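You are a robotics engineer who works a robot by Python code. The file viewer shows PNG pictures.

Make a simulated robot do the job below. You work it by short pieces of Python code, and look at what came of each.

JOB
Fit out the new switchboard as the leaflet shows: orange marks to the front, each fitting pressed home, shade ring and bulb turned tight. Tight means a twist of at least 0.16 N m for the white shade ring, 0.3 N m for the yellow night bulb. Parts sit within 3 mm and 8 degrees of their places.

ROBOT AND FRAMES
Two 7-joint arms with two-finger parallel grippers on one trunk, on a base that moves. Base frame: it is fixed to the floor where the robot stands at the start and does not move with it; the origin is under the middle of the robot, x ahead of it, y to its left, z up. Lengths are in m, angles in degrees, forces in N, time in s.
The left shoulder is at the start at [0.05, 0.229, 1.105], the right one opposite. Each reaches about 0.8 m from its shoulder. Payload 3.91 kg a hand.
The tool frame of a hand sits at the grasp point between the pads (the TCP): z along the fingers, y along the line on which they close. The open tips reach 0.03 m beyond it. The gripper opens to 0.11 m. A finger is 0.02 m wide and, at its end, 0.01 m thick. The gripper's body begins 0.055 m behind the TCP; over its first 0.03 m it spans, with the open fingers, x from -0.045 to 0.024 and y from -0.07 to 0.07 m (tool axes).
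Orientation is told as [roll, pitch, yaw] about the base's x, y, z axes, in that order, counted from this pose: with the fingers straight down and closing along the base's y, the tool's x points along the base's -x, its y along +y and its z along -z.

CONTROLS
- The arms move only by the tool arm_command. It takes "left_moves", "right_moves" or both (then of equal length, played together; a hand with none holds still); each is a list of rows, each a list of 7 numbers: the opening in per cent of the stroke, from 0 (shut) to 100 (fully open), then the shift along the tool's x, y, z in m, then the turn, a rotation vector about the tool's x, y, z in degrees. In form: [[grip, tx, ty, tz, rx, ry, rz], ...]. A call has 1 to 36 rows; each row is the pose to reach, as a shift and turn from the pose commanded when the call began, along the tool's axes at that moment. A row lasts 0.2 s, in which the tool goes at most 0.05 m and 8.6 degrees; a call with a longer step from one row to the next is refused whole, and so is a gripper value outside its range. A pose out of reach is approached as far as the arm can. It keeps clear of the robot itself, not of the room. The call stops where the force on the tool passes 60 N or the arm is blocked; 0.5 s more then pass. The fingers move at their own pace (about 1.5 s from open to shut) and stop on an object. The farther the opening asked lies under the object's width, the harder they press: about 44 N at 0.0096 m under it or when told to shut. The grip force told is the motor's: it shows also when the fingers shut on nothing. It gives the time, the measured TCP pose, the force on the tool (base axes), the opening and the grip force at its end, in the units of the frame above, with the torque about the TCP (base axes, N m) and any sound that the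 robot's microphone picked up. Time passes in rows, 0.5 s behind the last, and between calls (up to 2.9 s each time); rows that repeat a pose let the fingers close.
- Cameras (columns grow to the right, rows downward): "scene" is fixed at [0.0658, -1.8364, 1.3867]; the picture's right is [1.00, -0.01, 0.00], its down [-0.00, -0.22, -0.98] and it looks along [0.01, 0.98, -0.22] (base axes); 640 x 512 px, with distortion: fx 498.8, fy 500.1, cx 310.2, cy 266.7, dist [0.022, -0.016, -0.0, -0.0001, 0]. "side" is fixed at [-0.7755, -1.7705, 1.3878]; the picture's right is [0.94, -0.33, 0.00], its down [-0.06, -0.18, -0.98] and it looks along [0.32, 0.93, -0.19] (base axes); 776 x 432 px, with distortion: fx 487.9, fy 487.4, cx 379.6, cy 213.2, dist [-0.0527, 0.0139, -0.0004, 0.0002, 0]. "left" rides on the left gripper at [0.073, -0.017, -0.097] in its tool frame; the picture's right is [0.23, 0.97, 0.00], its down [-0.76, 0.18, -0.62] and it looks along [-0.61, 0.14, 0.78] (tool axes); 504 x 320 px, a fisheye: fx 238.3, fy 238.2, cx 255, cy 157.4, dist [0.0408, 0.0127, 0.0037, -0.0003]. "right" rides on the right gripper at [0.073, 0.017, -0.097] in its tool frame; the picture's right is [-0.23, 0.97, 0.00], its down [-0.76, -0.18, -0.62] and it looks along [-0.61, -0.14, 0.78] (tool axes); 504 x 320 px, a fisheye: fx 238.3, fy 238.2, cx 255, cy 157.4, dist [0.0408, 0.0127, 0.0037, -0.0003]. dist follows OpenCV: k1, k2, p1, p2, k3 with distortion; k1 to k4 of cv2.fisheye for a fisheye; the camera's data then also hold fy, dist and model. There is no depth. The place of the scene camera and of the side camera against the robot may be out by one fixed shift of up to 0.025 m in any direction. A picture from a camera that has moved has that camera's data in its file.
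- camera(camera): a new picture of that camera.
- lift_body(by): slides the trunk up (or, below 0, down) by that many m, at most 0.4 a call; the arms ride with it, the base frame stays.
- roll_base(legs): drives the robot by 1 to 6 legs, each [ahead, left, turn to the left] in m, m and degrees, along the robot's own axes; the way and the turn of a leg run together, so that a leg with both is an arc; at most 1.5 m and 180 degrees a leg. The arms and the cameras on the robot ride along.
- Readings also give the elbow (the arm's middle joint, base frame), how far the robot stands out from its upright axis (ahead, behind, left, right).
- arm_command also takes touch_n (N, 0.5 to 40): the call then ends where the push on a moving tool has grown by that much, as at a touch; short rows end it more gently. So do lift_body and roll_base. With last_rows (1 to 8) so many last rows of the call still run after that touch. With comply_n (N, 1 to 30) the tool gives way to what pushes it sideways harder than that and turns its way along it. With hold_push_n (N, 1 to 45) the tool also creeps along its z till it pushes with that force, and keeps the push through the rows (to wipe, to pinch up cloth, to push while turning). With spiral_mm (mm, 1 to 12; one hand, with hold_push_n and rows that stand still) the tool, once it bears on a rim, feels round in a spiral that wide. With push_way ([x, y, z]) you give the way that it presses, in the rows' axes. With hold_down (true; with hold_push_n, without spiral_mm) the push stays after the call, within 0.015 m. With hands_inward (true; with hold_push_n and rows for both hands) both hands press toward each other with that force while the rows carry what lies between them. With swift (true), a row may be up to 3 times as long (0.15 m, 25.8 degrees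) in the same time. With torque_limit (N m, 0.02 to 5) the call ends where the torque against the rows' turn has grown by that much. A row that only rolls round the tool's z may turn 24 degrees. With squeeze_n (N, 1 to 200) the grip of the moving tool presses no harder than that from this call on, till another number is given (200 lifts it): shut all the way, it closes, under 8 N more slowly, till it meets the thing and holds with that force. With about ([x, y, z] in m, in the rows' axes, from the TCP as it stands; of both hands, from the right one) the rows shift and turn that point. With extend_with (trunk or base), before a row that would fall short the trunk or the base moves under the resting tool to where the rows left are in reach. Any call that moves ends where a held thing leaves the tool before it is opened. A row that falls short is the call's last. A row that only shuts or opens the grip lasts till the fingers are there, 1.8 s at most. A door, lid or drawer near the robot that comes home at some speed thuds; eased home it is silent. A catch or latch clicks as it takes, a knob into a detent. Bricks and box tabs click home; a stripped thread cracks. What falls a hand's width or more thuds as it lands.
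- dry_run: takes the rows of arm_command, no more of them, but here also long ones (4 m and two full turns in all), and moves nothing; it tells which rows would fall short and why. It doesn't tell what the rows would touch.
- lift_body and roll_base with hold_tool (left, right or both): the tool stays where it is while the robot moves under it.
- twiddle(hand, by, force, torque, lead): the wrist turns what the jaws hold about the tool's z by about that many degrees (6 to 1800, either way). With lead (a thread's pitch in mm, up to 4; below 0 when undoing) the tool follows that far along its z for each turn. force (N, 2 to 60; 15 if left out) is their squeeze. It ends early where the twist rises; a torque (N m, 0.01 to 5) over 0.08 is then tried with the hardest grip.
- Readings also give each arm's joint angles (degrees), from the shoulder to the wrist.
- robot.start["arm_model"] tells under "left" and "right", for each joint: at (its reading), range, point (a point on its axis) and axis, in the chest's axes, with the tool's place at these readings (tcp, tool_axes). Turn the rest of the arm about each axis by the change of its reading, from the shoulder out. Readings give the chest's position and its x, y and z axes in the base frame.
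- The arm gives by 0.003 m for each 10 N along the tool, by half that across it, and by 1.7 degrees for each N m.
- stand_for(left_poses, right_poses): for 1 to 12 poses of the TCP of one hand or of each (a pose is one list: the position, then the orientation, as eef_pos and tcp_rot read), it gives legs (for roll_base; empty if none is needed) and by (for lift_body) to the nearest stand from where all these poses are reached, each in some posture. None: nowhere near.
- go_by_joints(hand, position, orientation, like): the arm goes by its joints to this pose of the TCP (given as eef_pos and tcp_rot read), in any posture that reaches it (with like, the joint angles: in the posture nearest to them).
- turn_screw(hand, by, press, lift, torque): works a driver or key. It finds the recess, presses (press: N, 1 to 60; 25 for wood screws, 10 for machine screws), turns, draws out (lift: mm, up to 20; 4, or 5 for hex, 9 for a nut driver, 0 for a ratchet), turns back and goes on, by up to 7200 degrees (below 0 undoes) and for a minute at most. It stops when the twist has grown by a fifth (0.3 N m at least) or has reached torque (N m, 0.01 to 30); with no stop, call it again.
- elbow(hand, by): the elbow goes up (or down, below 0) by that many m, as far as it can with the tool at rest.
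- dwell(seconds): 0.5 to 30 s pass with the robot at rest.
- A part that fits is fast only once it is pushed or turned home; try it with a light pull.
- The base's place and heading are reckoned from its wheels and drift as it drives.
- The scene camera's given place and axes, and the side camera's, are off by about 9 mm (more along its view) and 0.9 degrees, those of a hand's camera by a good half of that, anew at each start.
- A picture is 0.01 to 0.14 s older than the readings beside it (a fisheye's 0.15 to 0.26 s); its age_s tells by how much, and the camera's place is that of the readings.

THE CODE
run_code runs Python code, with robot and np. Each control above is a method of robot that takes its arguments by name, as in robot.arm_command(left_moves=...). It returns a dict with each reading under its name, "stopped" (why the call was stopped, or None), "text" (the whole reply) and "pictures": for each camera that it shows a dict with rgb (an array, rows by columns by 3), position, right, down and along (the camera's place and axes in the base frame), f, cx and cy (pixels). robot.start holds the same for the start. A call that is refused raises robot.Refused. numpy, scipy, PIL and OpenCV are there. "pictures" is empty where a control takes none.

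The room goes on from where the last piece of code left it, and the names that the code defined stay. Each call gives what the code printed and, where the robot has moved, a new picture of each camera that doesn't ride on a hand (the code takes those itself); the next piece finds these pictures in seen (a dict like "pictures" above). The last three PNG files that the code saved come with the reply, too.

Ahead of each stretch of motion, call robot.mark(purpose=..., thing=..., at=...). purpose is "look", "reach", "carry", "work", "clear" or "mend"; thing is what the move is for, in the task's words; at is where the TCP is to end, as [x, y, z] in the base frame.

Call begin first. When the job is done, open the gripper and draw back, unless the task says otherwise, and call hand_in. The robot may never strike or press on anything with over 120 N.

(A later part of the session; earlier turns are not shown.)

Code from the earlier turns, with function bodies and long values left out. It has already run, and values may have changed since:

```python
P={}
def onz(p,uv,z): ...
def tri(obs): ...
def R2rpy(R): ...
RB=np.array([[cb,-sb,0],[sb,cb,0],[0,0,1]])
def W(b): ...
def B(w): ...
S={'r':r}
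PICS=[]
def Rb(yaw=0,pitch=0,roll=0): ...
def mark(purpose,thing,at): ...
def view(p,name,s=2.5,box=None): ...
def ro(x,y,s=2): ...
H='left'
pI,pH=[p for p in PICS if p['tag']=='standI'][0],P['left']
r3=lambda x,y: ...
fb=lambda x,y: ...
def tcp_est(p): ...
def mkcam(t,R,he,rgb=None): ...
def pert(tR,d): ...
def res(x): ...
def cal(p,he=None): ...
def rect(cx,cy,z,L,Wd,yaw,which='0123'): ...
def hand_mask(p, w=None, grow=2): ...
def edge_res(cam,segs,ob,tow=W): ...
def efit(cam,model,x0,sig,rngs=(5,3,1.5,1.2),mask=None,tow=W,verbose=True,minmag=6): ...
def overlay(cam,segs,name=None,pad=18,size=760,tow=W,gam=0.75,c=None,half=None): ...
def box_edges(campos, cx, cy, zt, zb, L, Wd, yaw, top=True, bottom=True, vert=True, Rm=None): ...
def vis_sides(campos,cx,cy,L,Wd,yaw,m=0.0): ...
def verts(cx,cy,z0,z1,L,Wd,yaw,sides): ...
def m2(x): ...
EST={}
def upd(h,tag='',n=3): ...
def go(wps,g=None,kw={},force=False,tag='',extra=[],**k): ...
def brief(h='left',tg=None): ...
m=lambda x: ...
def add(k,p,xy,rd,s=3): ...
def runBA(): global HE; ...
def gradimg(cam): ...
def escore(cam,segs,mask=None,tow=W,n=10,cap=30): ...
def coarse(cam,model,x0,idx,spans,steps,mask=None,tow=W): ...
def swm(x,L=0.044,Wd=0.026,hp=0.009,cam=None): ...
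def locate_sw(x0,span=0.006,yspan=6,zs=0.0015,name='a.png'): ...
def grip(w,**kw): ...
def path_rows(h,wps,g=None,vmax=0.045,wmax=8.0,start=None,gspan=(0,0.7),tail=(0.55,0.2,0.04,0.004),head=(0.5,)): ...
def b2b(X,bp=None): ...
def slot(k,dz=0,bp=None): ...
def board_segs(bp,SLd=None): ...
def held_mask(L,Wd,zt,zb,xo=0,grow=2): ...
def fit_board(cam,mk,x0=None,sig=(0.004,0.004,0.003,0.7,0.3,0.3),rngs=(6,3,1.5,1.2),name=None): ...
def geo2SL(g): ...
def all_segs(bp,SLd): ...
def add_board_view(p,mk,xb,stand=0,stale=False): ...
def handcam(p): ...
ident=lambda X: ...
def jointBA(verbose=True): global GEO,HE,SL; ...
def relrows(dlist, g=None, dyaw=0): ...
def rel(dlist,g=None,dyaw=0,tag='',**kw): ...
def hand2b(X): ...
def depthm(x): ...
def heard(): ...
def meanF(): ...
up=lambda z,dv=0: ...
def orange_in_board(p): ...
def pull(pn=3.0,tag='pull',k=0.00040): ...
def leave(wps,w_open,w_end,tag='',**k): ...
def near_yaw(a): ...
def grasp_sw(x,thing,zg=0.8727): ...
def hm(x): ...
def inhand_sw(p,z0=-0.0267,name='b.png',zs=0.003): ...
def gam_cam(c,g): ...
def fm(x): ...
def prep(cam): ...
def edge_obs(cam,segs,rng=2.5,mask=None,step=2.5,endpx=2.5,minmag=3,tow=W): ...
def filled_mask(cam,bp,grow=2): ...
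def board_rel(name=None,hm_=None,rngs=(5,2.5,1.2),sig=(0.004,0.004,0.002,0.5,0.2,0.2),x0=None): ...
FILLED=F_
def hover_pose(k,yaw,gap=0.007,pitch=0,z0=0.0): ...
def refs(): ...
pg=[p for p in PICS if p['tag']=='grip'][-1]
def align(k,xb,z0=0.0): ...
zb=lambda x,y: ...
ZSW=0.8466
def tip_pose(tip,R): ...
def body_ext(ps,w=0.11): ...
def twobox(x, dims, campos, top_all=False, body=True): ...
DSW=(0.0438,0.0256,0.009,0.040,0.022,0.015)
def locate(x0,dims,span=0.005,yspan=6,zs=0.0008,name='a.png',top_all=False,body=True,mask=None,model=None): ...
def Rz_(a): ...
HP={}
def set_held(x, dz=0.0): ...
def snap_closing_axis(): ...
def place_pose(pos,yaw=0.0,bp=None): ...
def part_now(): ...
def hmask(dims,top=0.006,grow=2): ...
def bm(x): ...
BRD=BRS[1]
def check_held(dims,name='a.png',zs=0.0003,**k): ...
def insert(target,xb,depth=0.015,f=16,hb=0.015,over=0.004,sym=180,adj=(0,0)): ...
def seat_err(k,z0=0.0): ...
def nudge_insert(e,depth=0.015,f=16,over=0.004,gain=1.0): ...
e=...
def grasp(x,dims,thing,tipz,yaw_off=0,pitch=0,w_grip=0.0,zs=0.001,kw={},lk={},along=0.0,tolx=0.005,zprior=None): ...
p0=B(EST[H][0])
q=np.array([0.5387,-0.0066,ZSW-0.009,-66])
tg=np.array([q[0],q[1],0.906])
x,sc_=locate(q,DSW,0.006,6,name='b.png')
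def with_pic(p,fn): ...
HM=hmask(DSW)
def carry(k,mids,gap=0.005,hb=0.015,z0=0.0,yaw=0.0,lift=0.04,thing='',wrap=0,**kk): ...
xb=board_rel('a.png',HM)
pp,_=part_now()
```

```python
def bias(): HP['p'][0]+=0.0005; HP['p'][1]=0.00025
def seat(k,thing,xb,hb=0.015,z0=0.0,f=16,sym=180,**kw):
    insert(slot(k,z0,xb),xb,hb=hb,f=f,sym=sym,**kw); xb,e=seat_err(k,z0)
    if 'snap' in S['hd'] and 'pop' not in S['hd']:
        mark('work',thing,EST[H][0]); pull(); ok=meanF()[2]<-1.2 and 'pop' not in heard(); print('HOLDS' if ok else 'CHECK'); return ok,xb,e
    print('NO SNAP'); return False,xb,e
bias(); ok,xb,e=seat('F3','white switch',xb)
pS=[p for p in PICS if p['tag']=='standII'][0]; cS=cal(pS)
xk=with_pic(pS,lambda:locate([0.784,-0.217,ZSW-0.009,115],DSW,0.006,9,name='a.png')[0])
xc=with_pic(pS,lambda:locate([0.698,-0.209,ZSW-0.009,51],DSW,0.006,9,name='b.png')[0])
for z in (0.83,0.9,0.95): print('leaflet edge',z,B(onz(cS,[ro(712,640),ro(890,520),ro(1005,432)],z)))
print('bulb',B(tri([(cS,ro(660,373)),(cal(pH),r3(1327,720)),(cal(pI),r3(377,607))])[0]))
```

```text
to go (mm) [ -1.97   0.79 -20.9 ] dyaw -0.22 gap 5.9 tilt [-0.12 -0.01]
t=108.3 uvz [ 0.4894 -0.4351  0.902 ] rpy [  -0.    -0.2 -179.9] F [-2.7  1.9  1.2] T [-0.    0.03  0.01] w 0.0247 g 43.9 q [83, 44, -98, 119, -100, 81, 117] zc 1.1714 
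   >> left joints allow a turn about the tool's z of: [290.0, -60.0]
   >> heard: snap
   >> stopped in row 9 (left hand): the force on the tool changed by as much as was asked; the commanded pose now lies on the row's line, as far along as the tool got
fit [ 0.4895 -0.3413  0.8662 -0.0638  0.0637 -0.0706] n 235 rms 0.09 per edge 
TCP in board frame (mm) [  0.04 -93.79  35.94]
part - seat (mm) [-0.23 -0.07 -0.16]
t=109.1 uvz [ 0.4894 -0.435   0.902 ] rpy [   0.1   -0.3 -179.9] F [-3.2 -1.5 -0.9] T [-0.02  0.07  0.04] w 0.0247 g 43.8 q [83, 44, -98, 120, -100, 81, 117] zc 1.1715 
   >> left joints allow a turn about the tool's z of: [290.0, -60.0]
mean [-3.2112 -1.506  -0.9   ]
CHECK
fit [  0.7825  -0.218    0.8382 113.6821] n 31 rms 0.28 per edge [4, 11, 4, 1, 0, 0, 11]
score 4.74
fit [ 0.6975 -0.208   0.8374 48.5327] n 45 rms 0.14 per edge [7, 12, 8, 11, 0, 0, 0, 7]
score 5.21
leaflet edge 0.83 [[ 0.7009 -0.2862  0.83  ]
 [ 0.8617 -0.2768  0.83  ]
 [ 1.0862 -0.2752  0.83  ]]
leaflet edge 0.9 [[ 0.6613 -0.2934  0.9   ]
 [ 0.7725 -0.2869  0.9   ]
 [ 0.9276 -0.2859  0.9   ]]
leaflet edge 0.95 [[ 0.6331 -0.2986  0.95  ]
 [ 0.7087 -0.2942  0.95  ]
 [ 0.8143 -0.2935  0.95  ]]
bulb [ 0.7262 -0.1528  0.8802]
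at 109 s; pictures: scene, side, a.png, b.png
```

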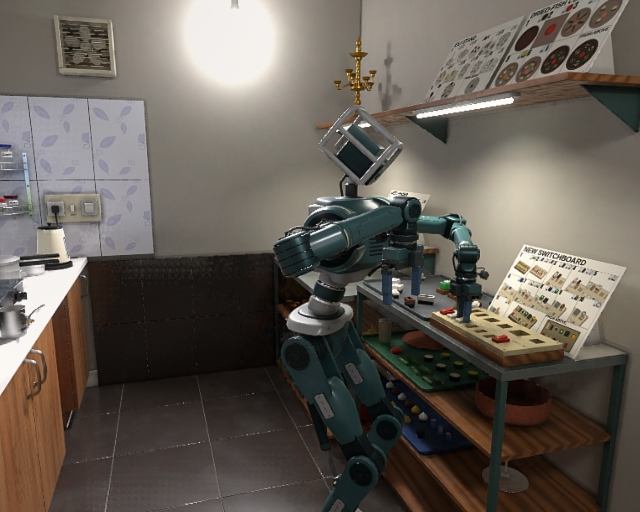

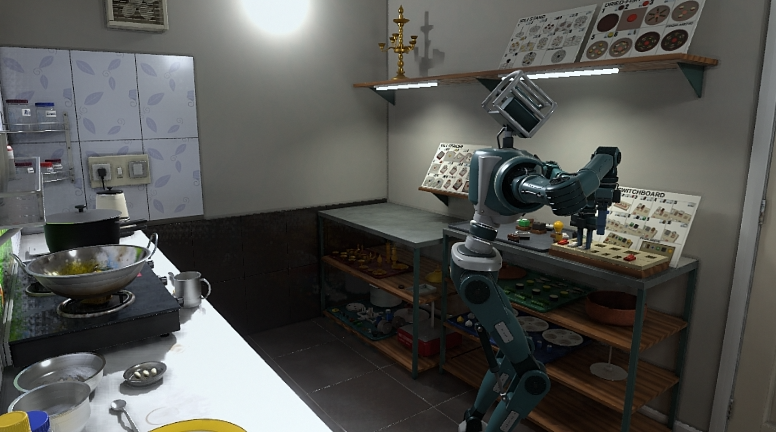

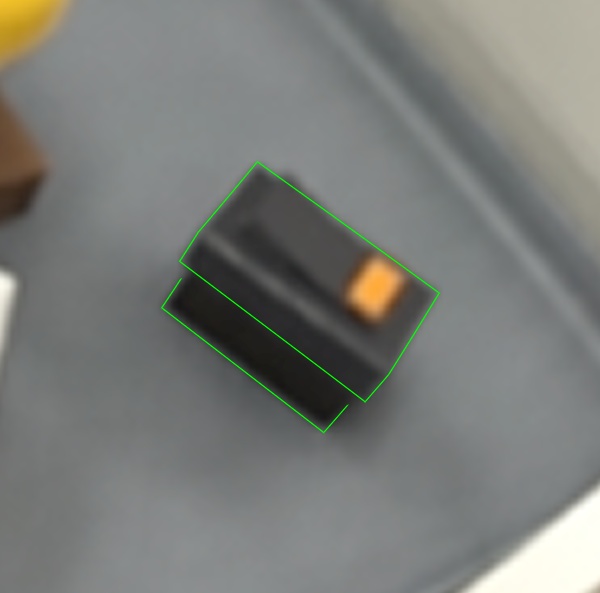

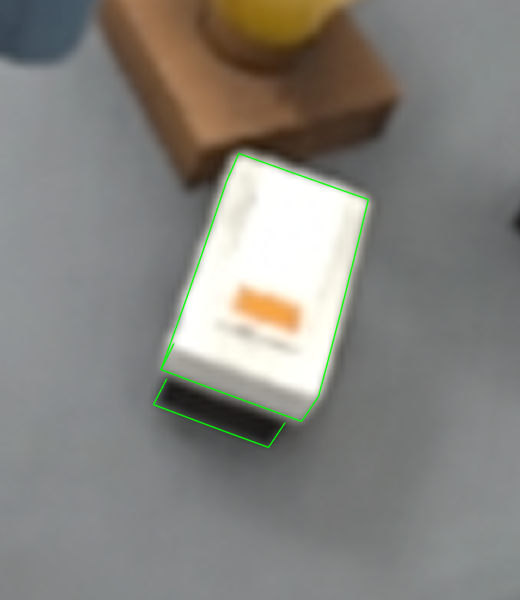

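```python
p=rel([[0,0,0.001],[0,0,0.0016],[0,0,0.0016]],tag='pull'); ok=meanF()[2]<-2 and 'pop' not in heard(); print(ok)
def pull(pn=5.0,tag='pull',k=0.00045):
    F=B(S['r']['left_force']); z=(F[2]+pn)*k
    p=rel([[0,0,z*f] for f in (0.55,0.95,1)],tag=tag); return p
if ok:
    FILLED['F3']=(0.044,0.026,0.015)
    Rg=Rb(xk[3]+180,-10); ps=tip_pose([xk[0],xk[1],xk[2]+0.004],Rg); print(body_ext(ps))
    hv=(ps[0]+W([0,0,0.033]),Rg); tg=B(hv[0]); p0=B(EST[H][0])
    mark('reach','black switch',ps[0])
    p=leave([(W(p0+[0,0.002,0.035]),Rb(183)),(W([0.60,-0.27,0.985]),Rb(240,-4)),(W(tg+[-0.025,0.004,0.045]),Rb(286,-10)),hv],0.034,0.04,tag='black hover'); view(p,'l.png',2)
    x,sc_=locate(xk,DSW,0.005,6,name='b.png')
```

```text
t=109.9 uvz [ 0.4913 -0.4348  0.9043] rpy [   0.1   -0.3 -179.9] F [-3.2 -1.1 -0.6] T [-0.07  0.09  0.06] w 0.0247 g 44.2 q [84, 44, -98, 120, -100, 81, 117] zc 1.1716 
   >> left joints allow a turn about the tool's z of: [290.0, -60.0]
   >> heard: pop
False
at 110 s; pictures: scene, side
```

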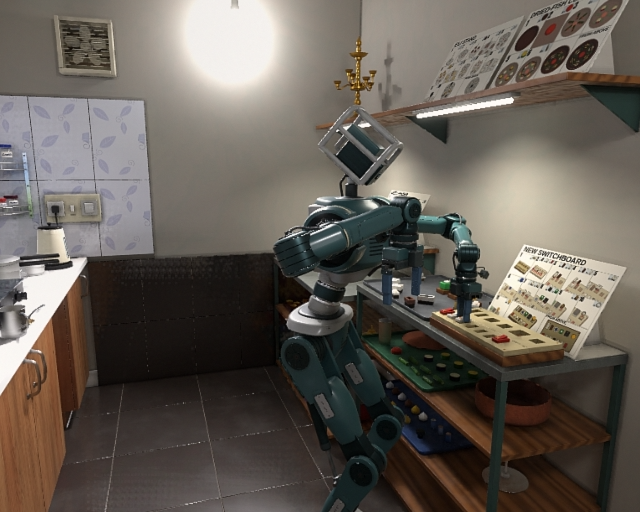

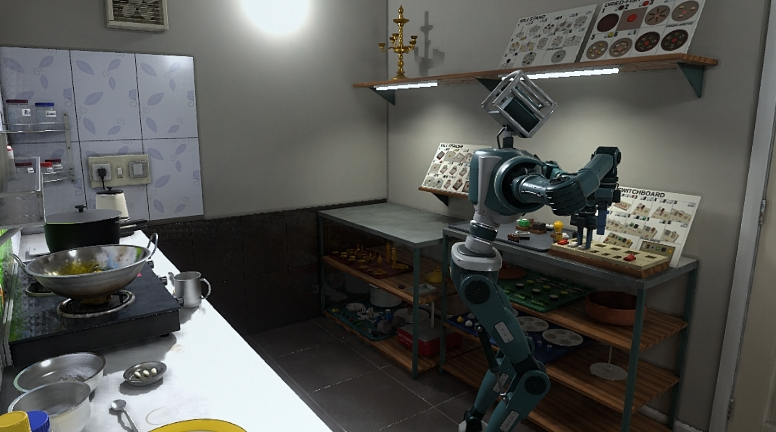

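```python
xb,e=seat_err('F3')
mark('mend','white switch',place_pose(slot('F3'))[0])
p=rel([[-0.0004*f,-0.0002*f,z] for f,z in ((1,0.007),(1,0.015),(1,0.019),(1,0.0185),(1,0.018))],tag='clear'); xb,e=seat_err('F3')
x=check_held(DSW,zs=0.0003)
```

```text
fit [ 0.4911 -0.3413  0.8674 -0.0777 -0.0399 -0.0088] n 237 rms 0.11 per edge 
TCP in board frame (mm) [  0.34 -93.55  36.83]
part - seat (mm) [0.05 0.15 0.73]
t=111.1 uvz [ 0.4908 -0.4354  0.9237] rpy [   0.1   -0.1 -179.9] F [-0.2 -0.4 -0.6] T [ 0.06 -0.03  0.01] w 0.0247 g 44.0 q [85, 44, -96, 120, -98, 83, 117] zc 1.1716 
   >> left joints allow a turn about the tool's z of: [290.0, -50.0]
fit [ 0.4895 -0.3416  0.8665 -0.0491 -0.095  -0.0683] n 249 rms 0.12 per edge 
TCP in board frame (mm) [  1.51 -93.93  56.99]
part - seat (mm) [ 1.3  -0.14 20.9 ]
fit [ 0.4905 -0.4357  0.8879 -0.2069] n 48 rms 0.4 per edge [8, 11, 4, 15, 0, 2, 6, 0, 2]
score 3.85
held shift (mm) [-0.21 -0.    0.27] yaw -0.34
at 111 s; pictures: scene, side, a.png
```

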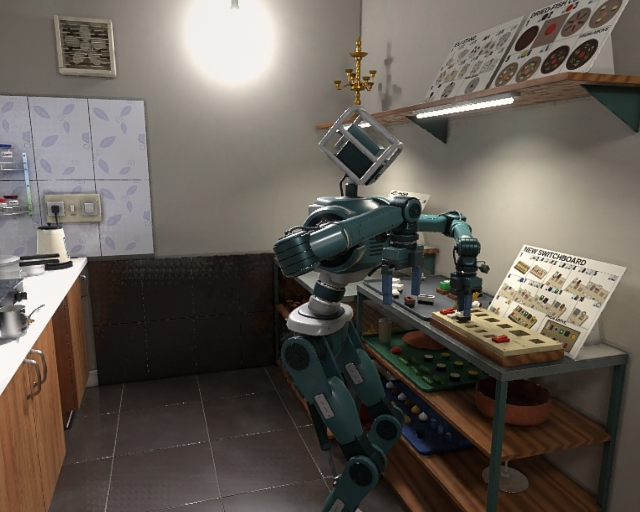

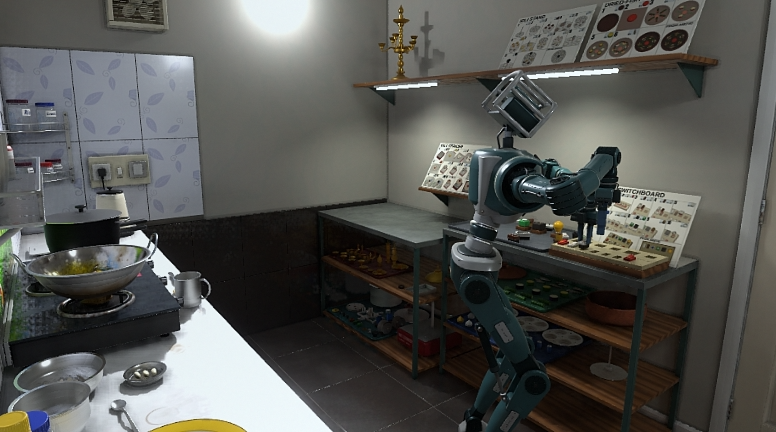

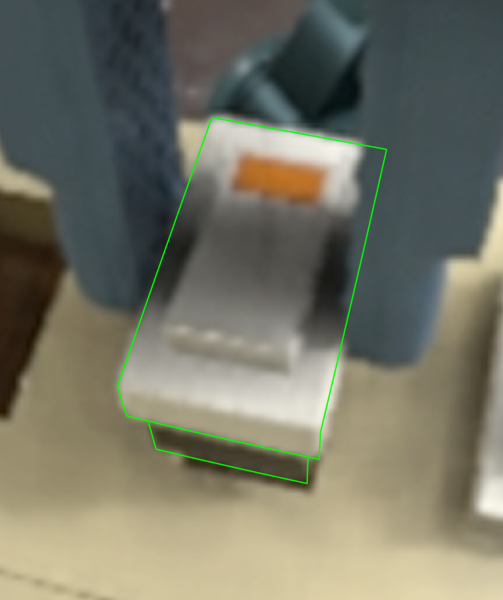

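```python
HP['p'][0]+=0.0004
def bias(): HP['p'][0]+=0.0009; HP['p'][1]=0.00025
def pull(pn=3.5,tag='pull',k=0.00048):
    F=B(S['r']['left_force']); z=(F[2]+pn)*k
    p=rel([[0,0,z*f] for f in (0.55,0.95,1)],tag=tag); return p
insert(slot('F3',0,xb),xb,f=20); xb,e=seat_err('F3')
if 'snap' in S['hd']:
    mark('work','white switch',EST[H][0]); pull(); xb,e=seat_err('F3')
```

```text
to go (mm) [ -1.7    0.14 -20.9 ] dyaw -0.19 gap 5.9 tilt [-0.08  0.06]
t=113.6 uvz [ 0.4898 -0.4353  0.9014] rpy [   0.1   -0.1 -180.3] F [0.3 0.4 0.8] T [-0.   -0.04  0.03] w 0.0247 g 44.4 q [83, 44, -98, 120, -101, 82, 116] zc 1.1714 
   >> left joints allow a turn about the tool's z of: [290.0, -60.0]
   >> heard: snap
   >> stopped in row 9 (left hand): the force on the tool changed by as much as was asked; the commanded pose now lies on the row's line, as far along as the tool got
fit [ 0.4901 -0.3415  0.8654 -0.1046 -0.0335 -0.003 ] n 233 rms 0.11 per edge 
TCP in board frame (mm) [ -0.12 -93.78  35.97]
part - seat (mm) [ 0.13 -0.07 -0.12]
t=114.2 uvz [ 0.4898 -0.4352  0.9014] rpy [   0.1   -0.  -180.3] F [ 2.1 -2.2 -2.5] T [-0.04 -0.01  0.03] w 0.0247 g 43.8 q [83, 44, -98, 120, -101, 82, 117] zc 1.1715 
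   >> left joints allow a turn about the tool's z of: [290.0, -60.0]
fit [ 0.4901 -0.3415  0.8654 -0.1033 -0.0466 -0.0184] n 233 rms 0.11 per edge 
TCP in board frame (mm) [ -0.12 -93.76  35.97]
part - seat (mm) [ 0.14 -0.05 -0.12]
at 114 s; pictures: scene, side
```

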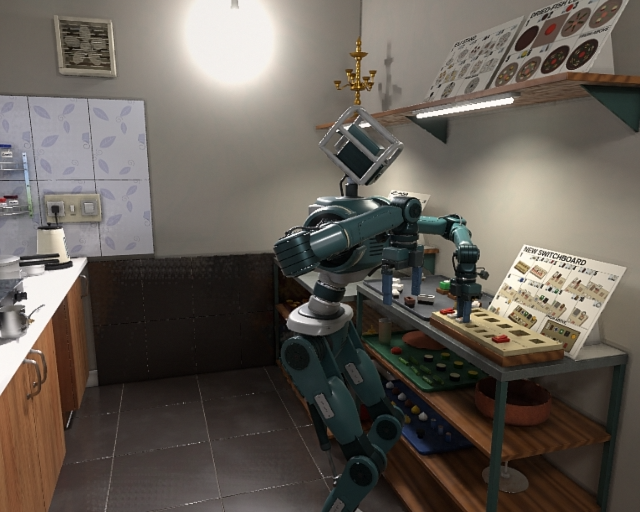

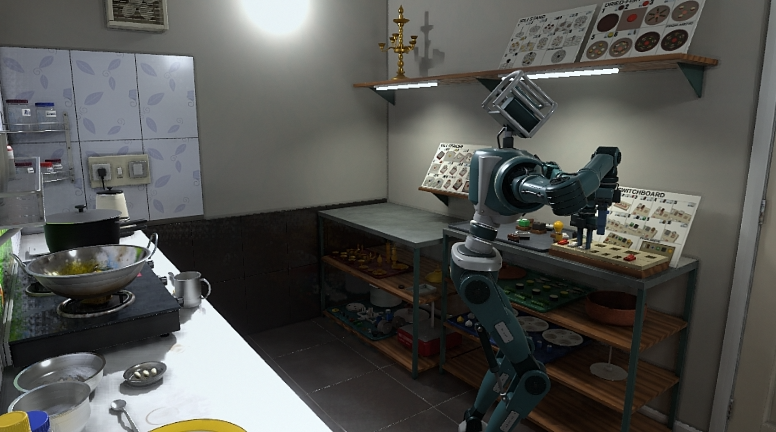

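```python
def bias(): HP['p'][0]+=0.00075; HP['p'][1]=0.00025
FILLED['F3']=(0.044,0.026,0.015)
Rg=Rb(xk[3]+180,-10); ps=tip_pose([xk[0],xk[1],xk[2]+0.004],Rg); print(body_ext(ps))
hv=(ps[0]+W([0,0,0.033]),Rg); tg=B(hv[0]); p0=B(EST[H][0])
mark('reach','black switch',ps[0])
p=leave([(W(p0+[0,0.001,0.035]),Rb(183)),(W([0.60,-0.27,0.985]),Rb(240,-4)),(W(tg+[-0.025,0.004,0.045]),Rb(286,-10)),hv],0.034,0.04,tag='black hover'); view(p,'l.png',2)
x,sc_=locate(xk,DSW,0.005,6,name='b.png')
```

```text
(array([ 0.692, -0.273,  0.922]), array([ 0.858, -0.101,  1.   ]))
t=118.9 uvz [ 0.7797 -0.2122  0.9102] rpy [ -0.1 -10.  -66. ] F [ 0.2  0.  -0.2] T [ 0.   -0.02  0.01] w 0.0396 g 0.2 q [80, 79, -93, 85, -87, 68, 159] zc 1.1747 ('err', [-0.5, 0.6, 3.2])
   >> left joints allow a turn about the tool's z of: [330.0, -10.0]
fit [  0.7829  -0.2201   0.8386 114.4189] n 61 rms 0.26 per edge [18, 11, 18, 2, 0, 2, 10]
score 4.46
at 119 s; pictures: scene, side, l.png, b.png
```

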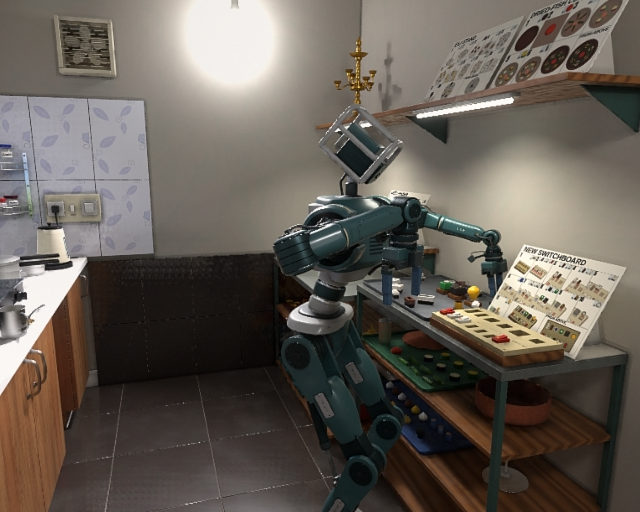

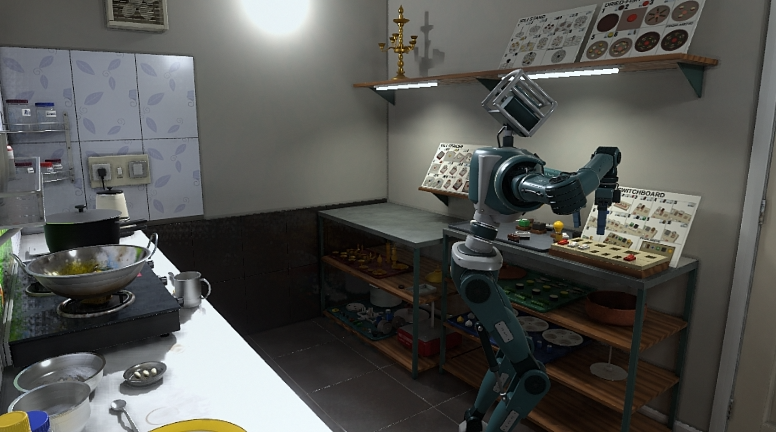

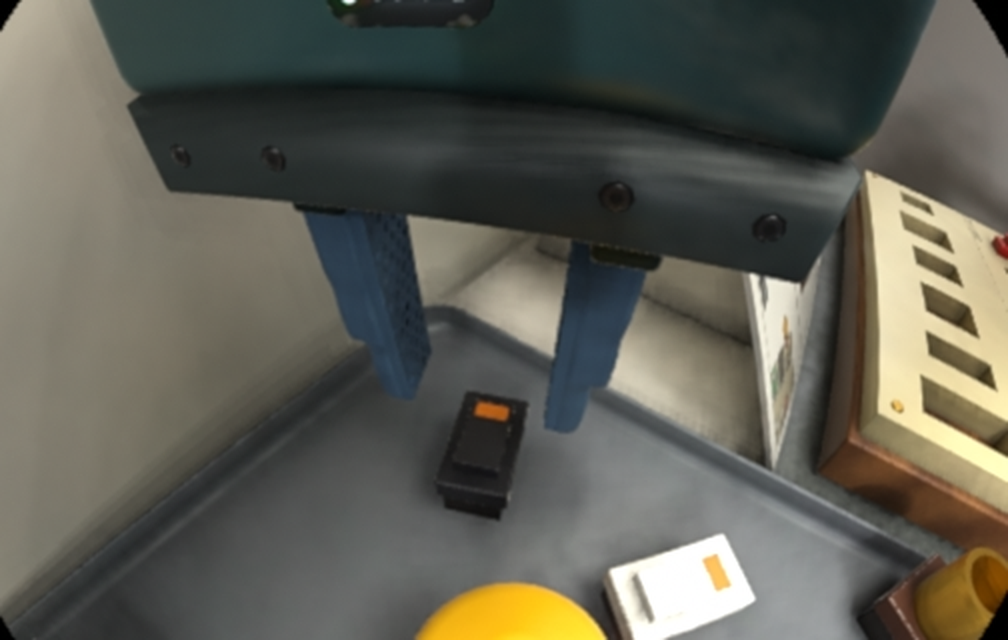

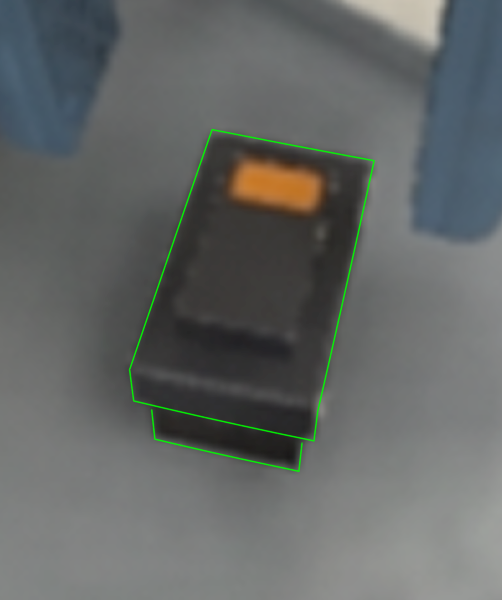

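```python
x[2]=0.8382
if grasp(x,DSW,'black switch',0.0042,pitch=-10,zprior=0.838,zs=0.0005):
    bias(); HM=hmask(DSW)
    p=carry('F4',[(0.73,-0.208,0.965,0.12),(0.59,-0.27,0.975,0.55)],thing='black switch'); xb=board_rel('b.png',HM); pp,_=part_now(); print((slot('F4',0,xb)-pp)*1000)
    x=check_held(DSW,name='c.png')
```

```text
t=120.2 uvz [ 0.781  -0.2147  0.8733] rpy [ -0.1  -9.9 -66. ] F [-0.2 -1.1  0.5] T [-0.02  0.01  0.01] w 0.0396 g 0.1 q [76, 77, -94, 83, -87, 63, 158] zc 1.1747 ('err', [0.4, 0.3, -1.0])
   >> left joints allow a turn about the tool's z of: [330.0, -10.0]
fit [  0.7836  -0.219    0.8372 113.512 ] n 69 rms 0.24 per edge [18, 13, 17, 1, 2, 2, 12, 2, 2]
score 4.1
in tool (mm) [ 1.24  0.63 36.35] axes [[0.985, 0.009, -0.173], [0.008, -1.0, -0.002], [-0.173, 0.0, -0.985]]
t=120.9 uvz [ 0.781  -0.2146  0.8734] rpy [ -0.1  -9.9 -66. ] F [-0.  -0.5  0.4] T [ 0.01  0.02 -0.02] w 0.0248 g 43.8 q [76, 77, -94, 83, -87, 63, 158] zc 1.1747 
   >> left joints allow a turn about the tool's z of: [330.0, -10.0]
fit [  0.7837  -0.2198   0.8376 114.0587] n 39 rms 0.23 per edge [6, 10, 1, 2, 2, 2, 12, 2, 2]
score 3.61
in tool (mm) [ 0.38  0.39 36.2 ] axes [[0.985, -0.001, -0.173], [-0.001, -1.0, -0.002], [-0.173, 0.002, -0.985]]
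t=125.0 uvz [ 0.4969 -0.4825  0.9205] rpy [  -0.    -9.8 -179.6] F [-0.8 -0.3 -0.6] T [-0.01  0.03  0.  ] w 0.0248 g 43.8 q [83, 38, -94, 106, -88, 81, 108] zc 1.1739 ('err', [-0.0, -1.2, -0.7])
   >> left joints allow a turn about the tool's z of: [280.0, -60.0]
fit [ 0.4903 -0.3416  0.865   0.031  -0.0936 -0.0767] n 182 rms 0.12 per edge 
TCP in board frame (mm) [   6.67 -140.96   55.23]
[ -1.5705   0.1744 -19.3696]
fit [ 0.492  -0.4826  0.8851  0.5481] n 41 rms 0.47 per edge [6, 10, 3, 13, 2, 2, 3, 0, 2]
score 3.76
held shift (mm) [0.06 0.15 0.51] yaw 0.19
at 125 s; pictures: scene, side, a.png, b.png, c.png
```

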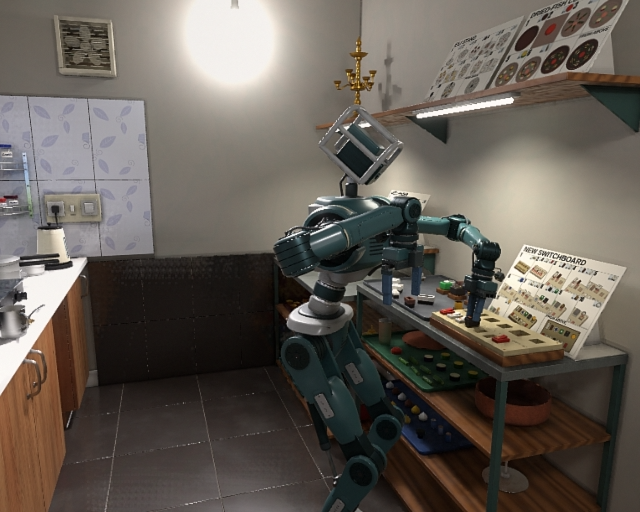

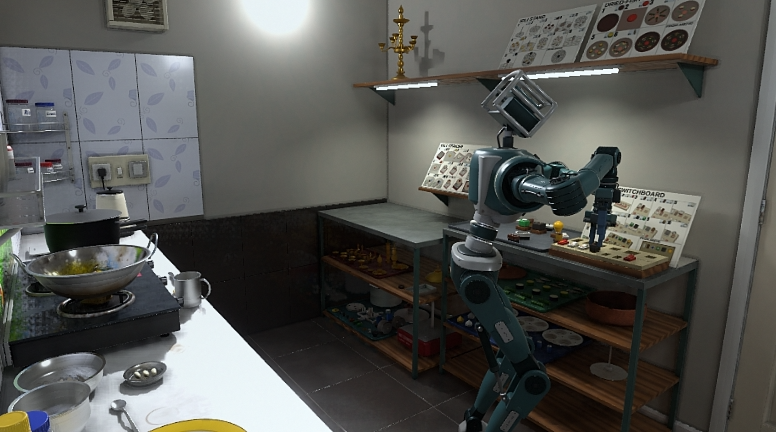

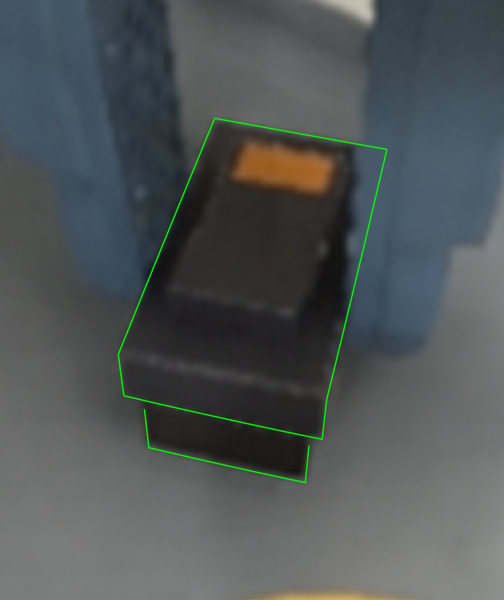

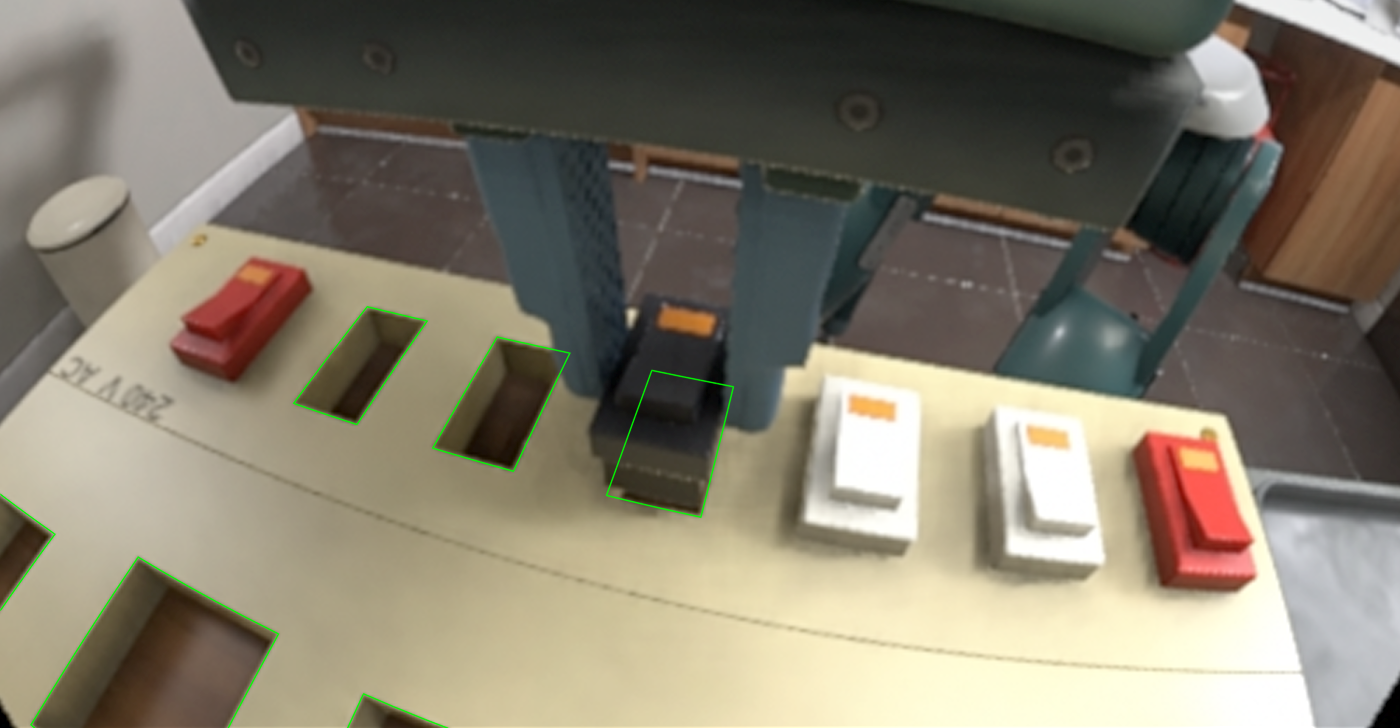

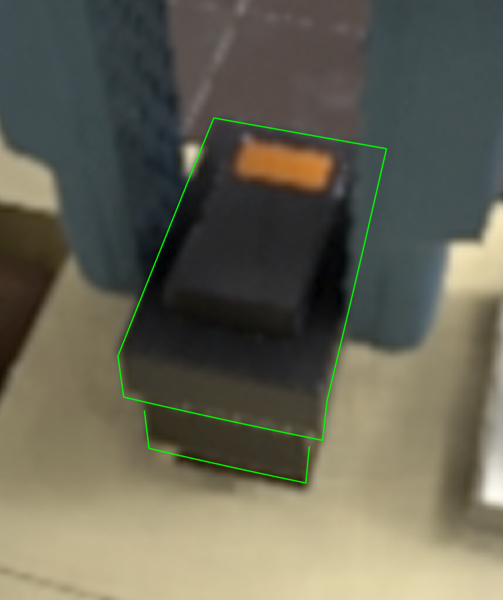

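```python
BRD[:2]=[0.4906,-0.3413]; BRD[3]=0.0
def seat(k,thing,xb,hb=0.015,z0=0.0,f=18,sym=180,**kw):
    insert(slot(k,z0,xb),xb,hb=hb,f=f,sym=sym,**kw); xb,e=seat_err(k,z0)
    return tryit(k,thing,xb,e,z0)
def tryit(k,thing,xb,e,z0=0.0):
    if 'snap' in S['hd'] and 'pop' not in S['hd']:
        mark('work',thing,EST[H][0]); pull(); F=meanF()[2]; hd=heard(); xb,e2=seat_err(k,z0)
        ok='pop' not in hd and e2[2]-e[2]<0.45 and F<-0.8; print('HOLDS' if ok else 'CHECK'); return ok,xb,e2
    print('NO SNAP'); return False,xb,e
ok,xb,e=seat('F4','black switch',xb)
if ok:
    FILLED['F4']=(0.044,0.026,0.015)
    p0=B(EST[H][0]); q=np.array([0.4845,0.0425,ZSW-0.009,79]); tg=np.array([q[0],q[1],0.905])
    mark('reach','white switch',W([q[0],q[1],0.873]))
    p=leave([(W(p0+[0.002,0.0,0.035]),Rb(182,-9)),(W([0.51,-0.22,0.975]),Rb(220,-4)),(W(tg+[0,-0.012,0.03]),Rb(257)),(W(tg),Rb(259))],0.034,0.04,tag='swb hover'); view(p,'l.png',2)
    x,sc_=locate(q,DSW,0.006,6,name='b.png')
```

```text
to go (mm) [ -1.57   0.17 -19.37] dyaw -0.33 gap 4.4 tilt [-0.19 -0.01]
t=127.5 uvz [ 0.4956 -0.4825  0.9031] rpy [   0.1  -10.  -180.1] F [-0.3  3.   3.6] T [-0.    0.03 -0.02] w 0.0248 g 44.3 q [82, 38, -96, 106, -89, 79, 107] zc 1.1736 
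   >> left joints allow a turn about the tool's z of: [270.0, -60.0]
   >> heard: snap
   >> stopped in row 9 (left hand): the force on the tool changed by as much as was asked; the commanded pose now lies on the row's line, as far along as the tool got
fit [ 0.4906 -0.3419  0.8667 -0.089  -0.1406 -0.0164] n 171 rms 0.11 per edge 
TCP in board frame (mm) [   5.16 -140.7    35.99]
part - seat (mm) [-0.    0.06  0.14]
t=128.3 uvz [ 0.4956 -0.4826  0.9031] rpy [   0.1   -9.9 -180.1] F [ 1.  -1.1 -8.4] T [-0.18  0.02 -0.02] w 0.0248 g 43.1 q [82, 38, -96, 106, -89, 79, 107] zc 1.1736 
   >> left joints allow a turn about the tool's z of: [270.0, -60.0]
   >> heard: pop
fit [ 0.4907 -0.342   0.8667 -0.0971 -0.1404 -0.067 ] n 171 rms 0.11 per edge 
TCP in board frame (mm) [   5.15 -140.68   35.99]
part - seat (mm) [-0.    0.08  0.14]
CHECK
at 128 s; pictures: scene, side
```

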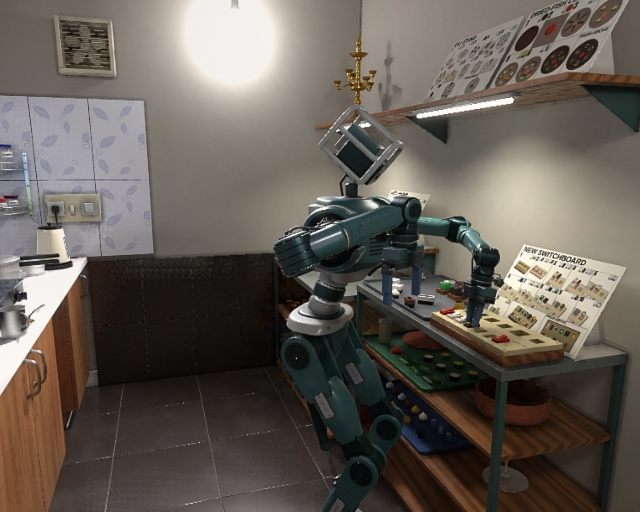

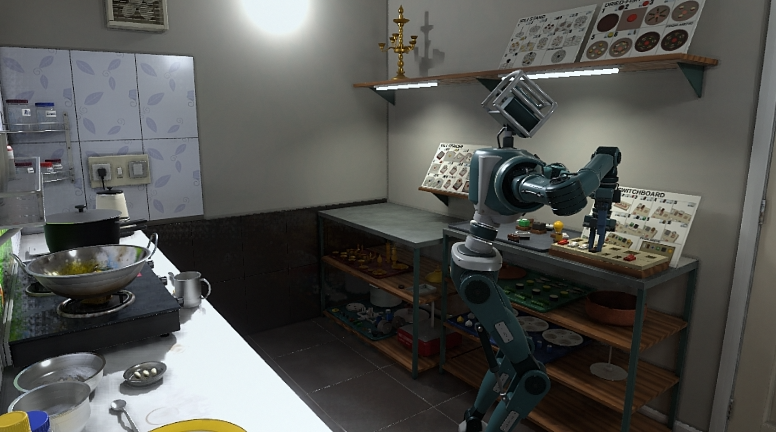

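```python
def pull(pn=3.0,tag='pull',k=0.00030):
    F=B(S['r']['left_force']); z=(max(F[2],0)+pn)*k
    p=rel([[0,0,z*f] for f in (0.6,1,1)],tag=tag); return p
def tryit(k,thing,xb,e,z0=0.0):
    if 'snap' in S['hd'] and 'pop' not in S['hd']:
        mark('work',thing,EST[H][0]); pull(); F=meanF()[2]; hd=heard()
        if F>-1.0 and 'pop' not in hd:
            rel([[0,0,0.0003*(F+2.8)]]*2,tag='pull'); F=meanF()[2]; hd=heard()
        xb,e2=seat_err(k,z0)
        ok='pop' not in hd and e2[2]-e[2]<0.45 and F<-0.8; print('HOLDS' if ok else 'CHECK'); return ok,xb,e2
    print('NO SNAP'); return False,xb,e
mark('mend','black switch',place_pose(slot('F4'))[0])
p=rel([[0,0,z] for z in (0.007,0.014,0.0175,0.017,0.0165,0.0165)],tag='clear'); xb,e=seat_err('F4')
ok,xb,e=seat('F4','black switch',xb)
if ok:
    FILLED['F4']=(0.044,0.026,0.015)
    p0=B(EST[H][0]); q=np.array([0.4845,0.0425,ZSW-0.009,79]); tg=np.array([q[0],q[1],0.905])
    mark('reach','white switch',W([q[0],q[1],0.873]))
    p=leave([(W(p0+[0.002,0.0,0.035]),Rb(182,-9)),(W([0.51,-0.22,0.975]),Rb(220,-4)),(W(tg+[0,-0.012,0.03]),Rb(257)),(W(tg),Rb(259))],0.034,0.04,tag='swb hover'); view(p,'l.png',2)
    x,sc_=locate(q,DSW,0.006,6,name='b.png')
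```

```text
t=129.6 uvz [ 0.4961 -0.4819  0.9216] rpy [  -0.    -9.8 -180.1] F [ 0.4 -0.4 -1.5] T [ 0.01  0.04 -0.02] w 0.0248 g 44.3 q [84, 38, -94, 106, -87, 81, 107] zc 1.1737 
   >> left joints allow a turn about the tool's z of: [280.0, -60.0]
fit [ 0.4909 -0.3411  0.8653 -0.039  -0.1332 -0.1055] n 189 rms 0.14 per edge 
TCP in board frame (mm) [   5.42 -140.92   55.99]
part - seat (mm) [ 0.29 -0.03 20.13]
to go (mm) [ -0.29   0.03 -20.13] dyaw 0.08 gap 5.1 tilt [-0.18 -0.05]
t=132.0 uvz [ 0.4954 -0.4819  0.902 ] rpy [   0.    -9.9 -180.1] F [0.8 1.  0.7] T [-0.06  0.08 -0.01] w 0.0248 g 44.5 q [82, 38, -95, 106, -90, 79, 107] zc 1.1735 
   >> left joints allow a turn about the tool's z of: [280.0, -60.0]
   >> heard: snap
   >> stopped in row 9 (left hand): the force on the tool changed by as much as was asked; the commanded pose now lies on the row's line, as far along as the tool got
fit [ 0.4906 -0.3413  0.8658 -0.1114 -0.0994 -0.0549] n 171 rms 0.11 per edge 
TCP in board frame (mm) [   5.13 -140.71   36.01]
part - seat (mm) [-0.01  0.06  0.16]
t=132.7 uvz [ 0.4954 -0.4819  0.902 ] rpy [   0.    -9.9 -180.1] F [ 1.   0.5 -3.8] T [-0.06  0.1   0.01] w 0.0248 g 44.3 q [82, 38, -95, 106, -90, 79, 107] zc 1.1736 
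   >> left joints allow a turn about the tool's z of: [280.0, -60.0]
fit [ 0.4905 -0.3413  0.8657 -0.1067 -0.1155 -0.0658] n 171 rms 0.1 per edge 
TCP in board frame (mm) [   5.14 -140.71   36.01]
part - seat (mm) [-0.01  0.07  0.16]
HOLDS
DRY: left hand would fall short: row 10, 11, 12, 13, 14, 15, 16 (row 10: joint 4 at its end (1 is at the shoulder); short by 0.043 m and 6.0 degrees; another posture of the arm reaches the last pose; with extend_with the robot looks for a place from which the rows are in reach)
Traceback (most recent call last):
  File "code74", line 20, in <module>
    p=leave([(W(p0+[0.002,0.0,0.035]),Rb(182,-9)),(W([0.51,-0.22,0.975]),Rb(220,-4)),(W(tg+[0,-0.012,0.03]),Rb(257)),(W(tg),Rb(259))],0.034,0.04,tag='swb hover'); view(p,'l.png',2)
  File "code50", line 15, in leave
    if not dry(H,rows): raise RuntimeError('out of reach')
                        ^^^^^^^^^^^^^^^^^^^^^^^^^^^^^^^^^^
RuntimeError: out of reach
at 133 s; pictures: scene, side
```

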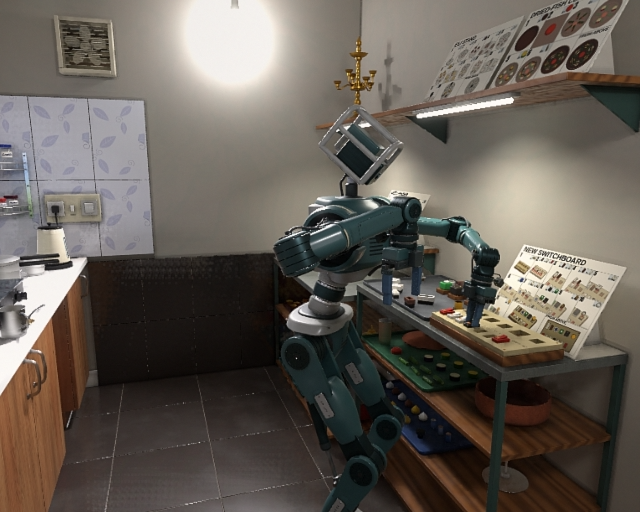

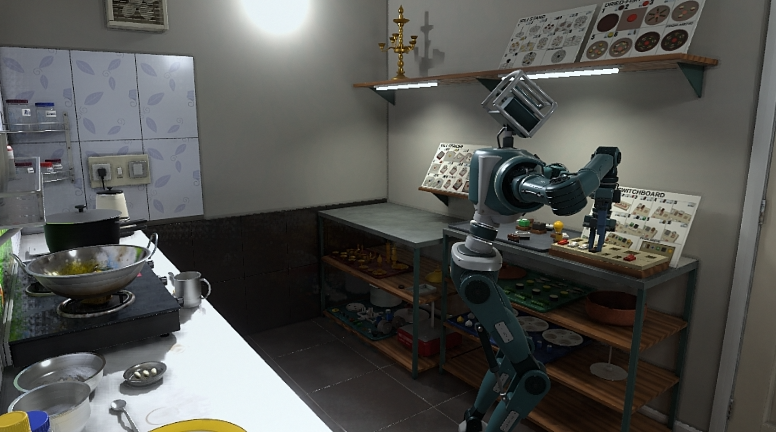

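```python
p=leave([(W(p0+[0.003,0.0,0.035]),Rb(182,-9)),(W([0.565,-0.20,0.955]),Rb(220,-4)),(W(tg+[0.008,-0.012,0.028]),Rb(257)),(W(tg),Rb(259))],0.034,0.04,tag='swb hover'); view(p,'l.png',2)
x,sc_=locate(q,DSW,0.006,6,name='b.png')
if sc_>3.5 and grasp(x,DSW,'white switch',0.0032,zprior=ZSW-0.009,zs=0.0005):
    bias(); HM=hmask(DSW)
    p=carry('F5',[(0.565,-0.18,0.955,0.5)],thing='white switch'); xb=board_rel('c.png',HM); pp,_=part_now(); print((slot('F5',0,xb)-pp)*1000)
```

```text
t=137.4 uvz [0.4835 0.0418 0.9069] rpy [   0.    -0.1 -100.8] F [-0.2 -0.4 -0.1] T [ 0.01 -0.01 -0.01] w 0.0396 g 0.0 q [66, 145, -105, 131, -94, 55, 104] zc 1.1744 ('err', [-1.0, -0.7, 1.9])
   >> left joints allow a turn about the tool's z of: [270.0, -70.0]
fit [ 0.4825  0.0383  0.8374 79.2209] n 70 rms 0.22 per edge [19, 9, 20, 12, 0, 0, 10]
score 4.52
t=138.7 uvz [0.4819 0.0395 0.8715] rpy [   0.1   -0.1 -100.7] F [-0.2 -0.1  0.3] T [-0.01 -0.02 -0.03] w 0.0396 g 0.0 q [63, 139, -111, 129, -99, 47, 109] zc 1.1729 ('err', [-0.6, 1.2, -1.5])
   >> left joints allow a turn about the tool's z of: [280.0, -60.0]
fit [ 0.4829  0.0409  0.8371 78.7979] n 93 rms 0.37 per edge [23, 14, 24, 16, 0, 2, 12, 0, 2]
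score 5.08
in tool (mm) [ 1.58  0.71 34.34] axes [[1.0, 0.008, -0.001], [0.008, -1.0, 0.001], [-0.001, -0.001, -1.0]]
t=139.4 uvz [0.4817 0.0393 0.8714] rpy [   0.1    0.4 -100.7] F [-0.2  0.1  0.2] T [-0.01 -0.04  0.01] w 0.0247 g 44.0 q [63, 139, -111, 130, -100, 47, 110] zc 1.1729 
   >> left joints allow a turn about the tool's z of: [280.0, -60.0]
fit [ 0.4823  0.0413  0.8379 79.0378] n 54 rms 0.23 per edge [8, 11, 5, 16, 0, 2, 12]
score 4.35
in tool (mm) [ 1.85  0.19 33.54] axes [[1.0, 0.004, 0.007], [0.004, -1.0, 0.001], [0.007, -0.001, -1.0]]
t=143.5 uvz [ 0.4862 -0.5291  0.9233] rpy [   0.4    0.2 -180. ] F [0.4 0.5 0.4] T [ 0.03 -0.02 -0.03] w 0.0247 g 43.8 q [71, 27, -78, 103, -106, 97, 113] zc 1.1734 ('err', [-1.6, -0.1, 4.4])
   >> left joints allow a turn about the tool's z of: [280.0, -60.0]
fit [ 0.4906 -0.3416  0.8654 -0.0042  0.0229 -0.226 ] n 141 rms 0.12 per edge 
TCP in board frame (mm) [  -4.13 -187.48   57.96]
[  1.6485   0.0444 -24.4193]
at 144 s; pictures: scene, side, b.png, a.png, c.png
```

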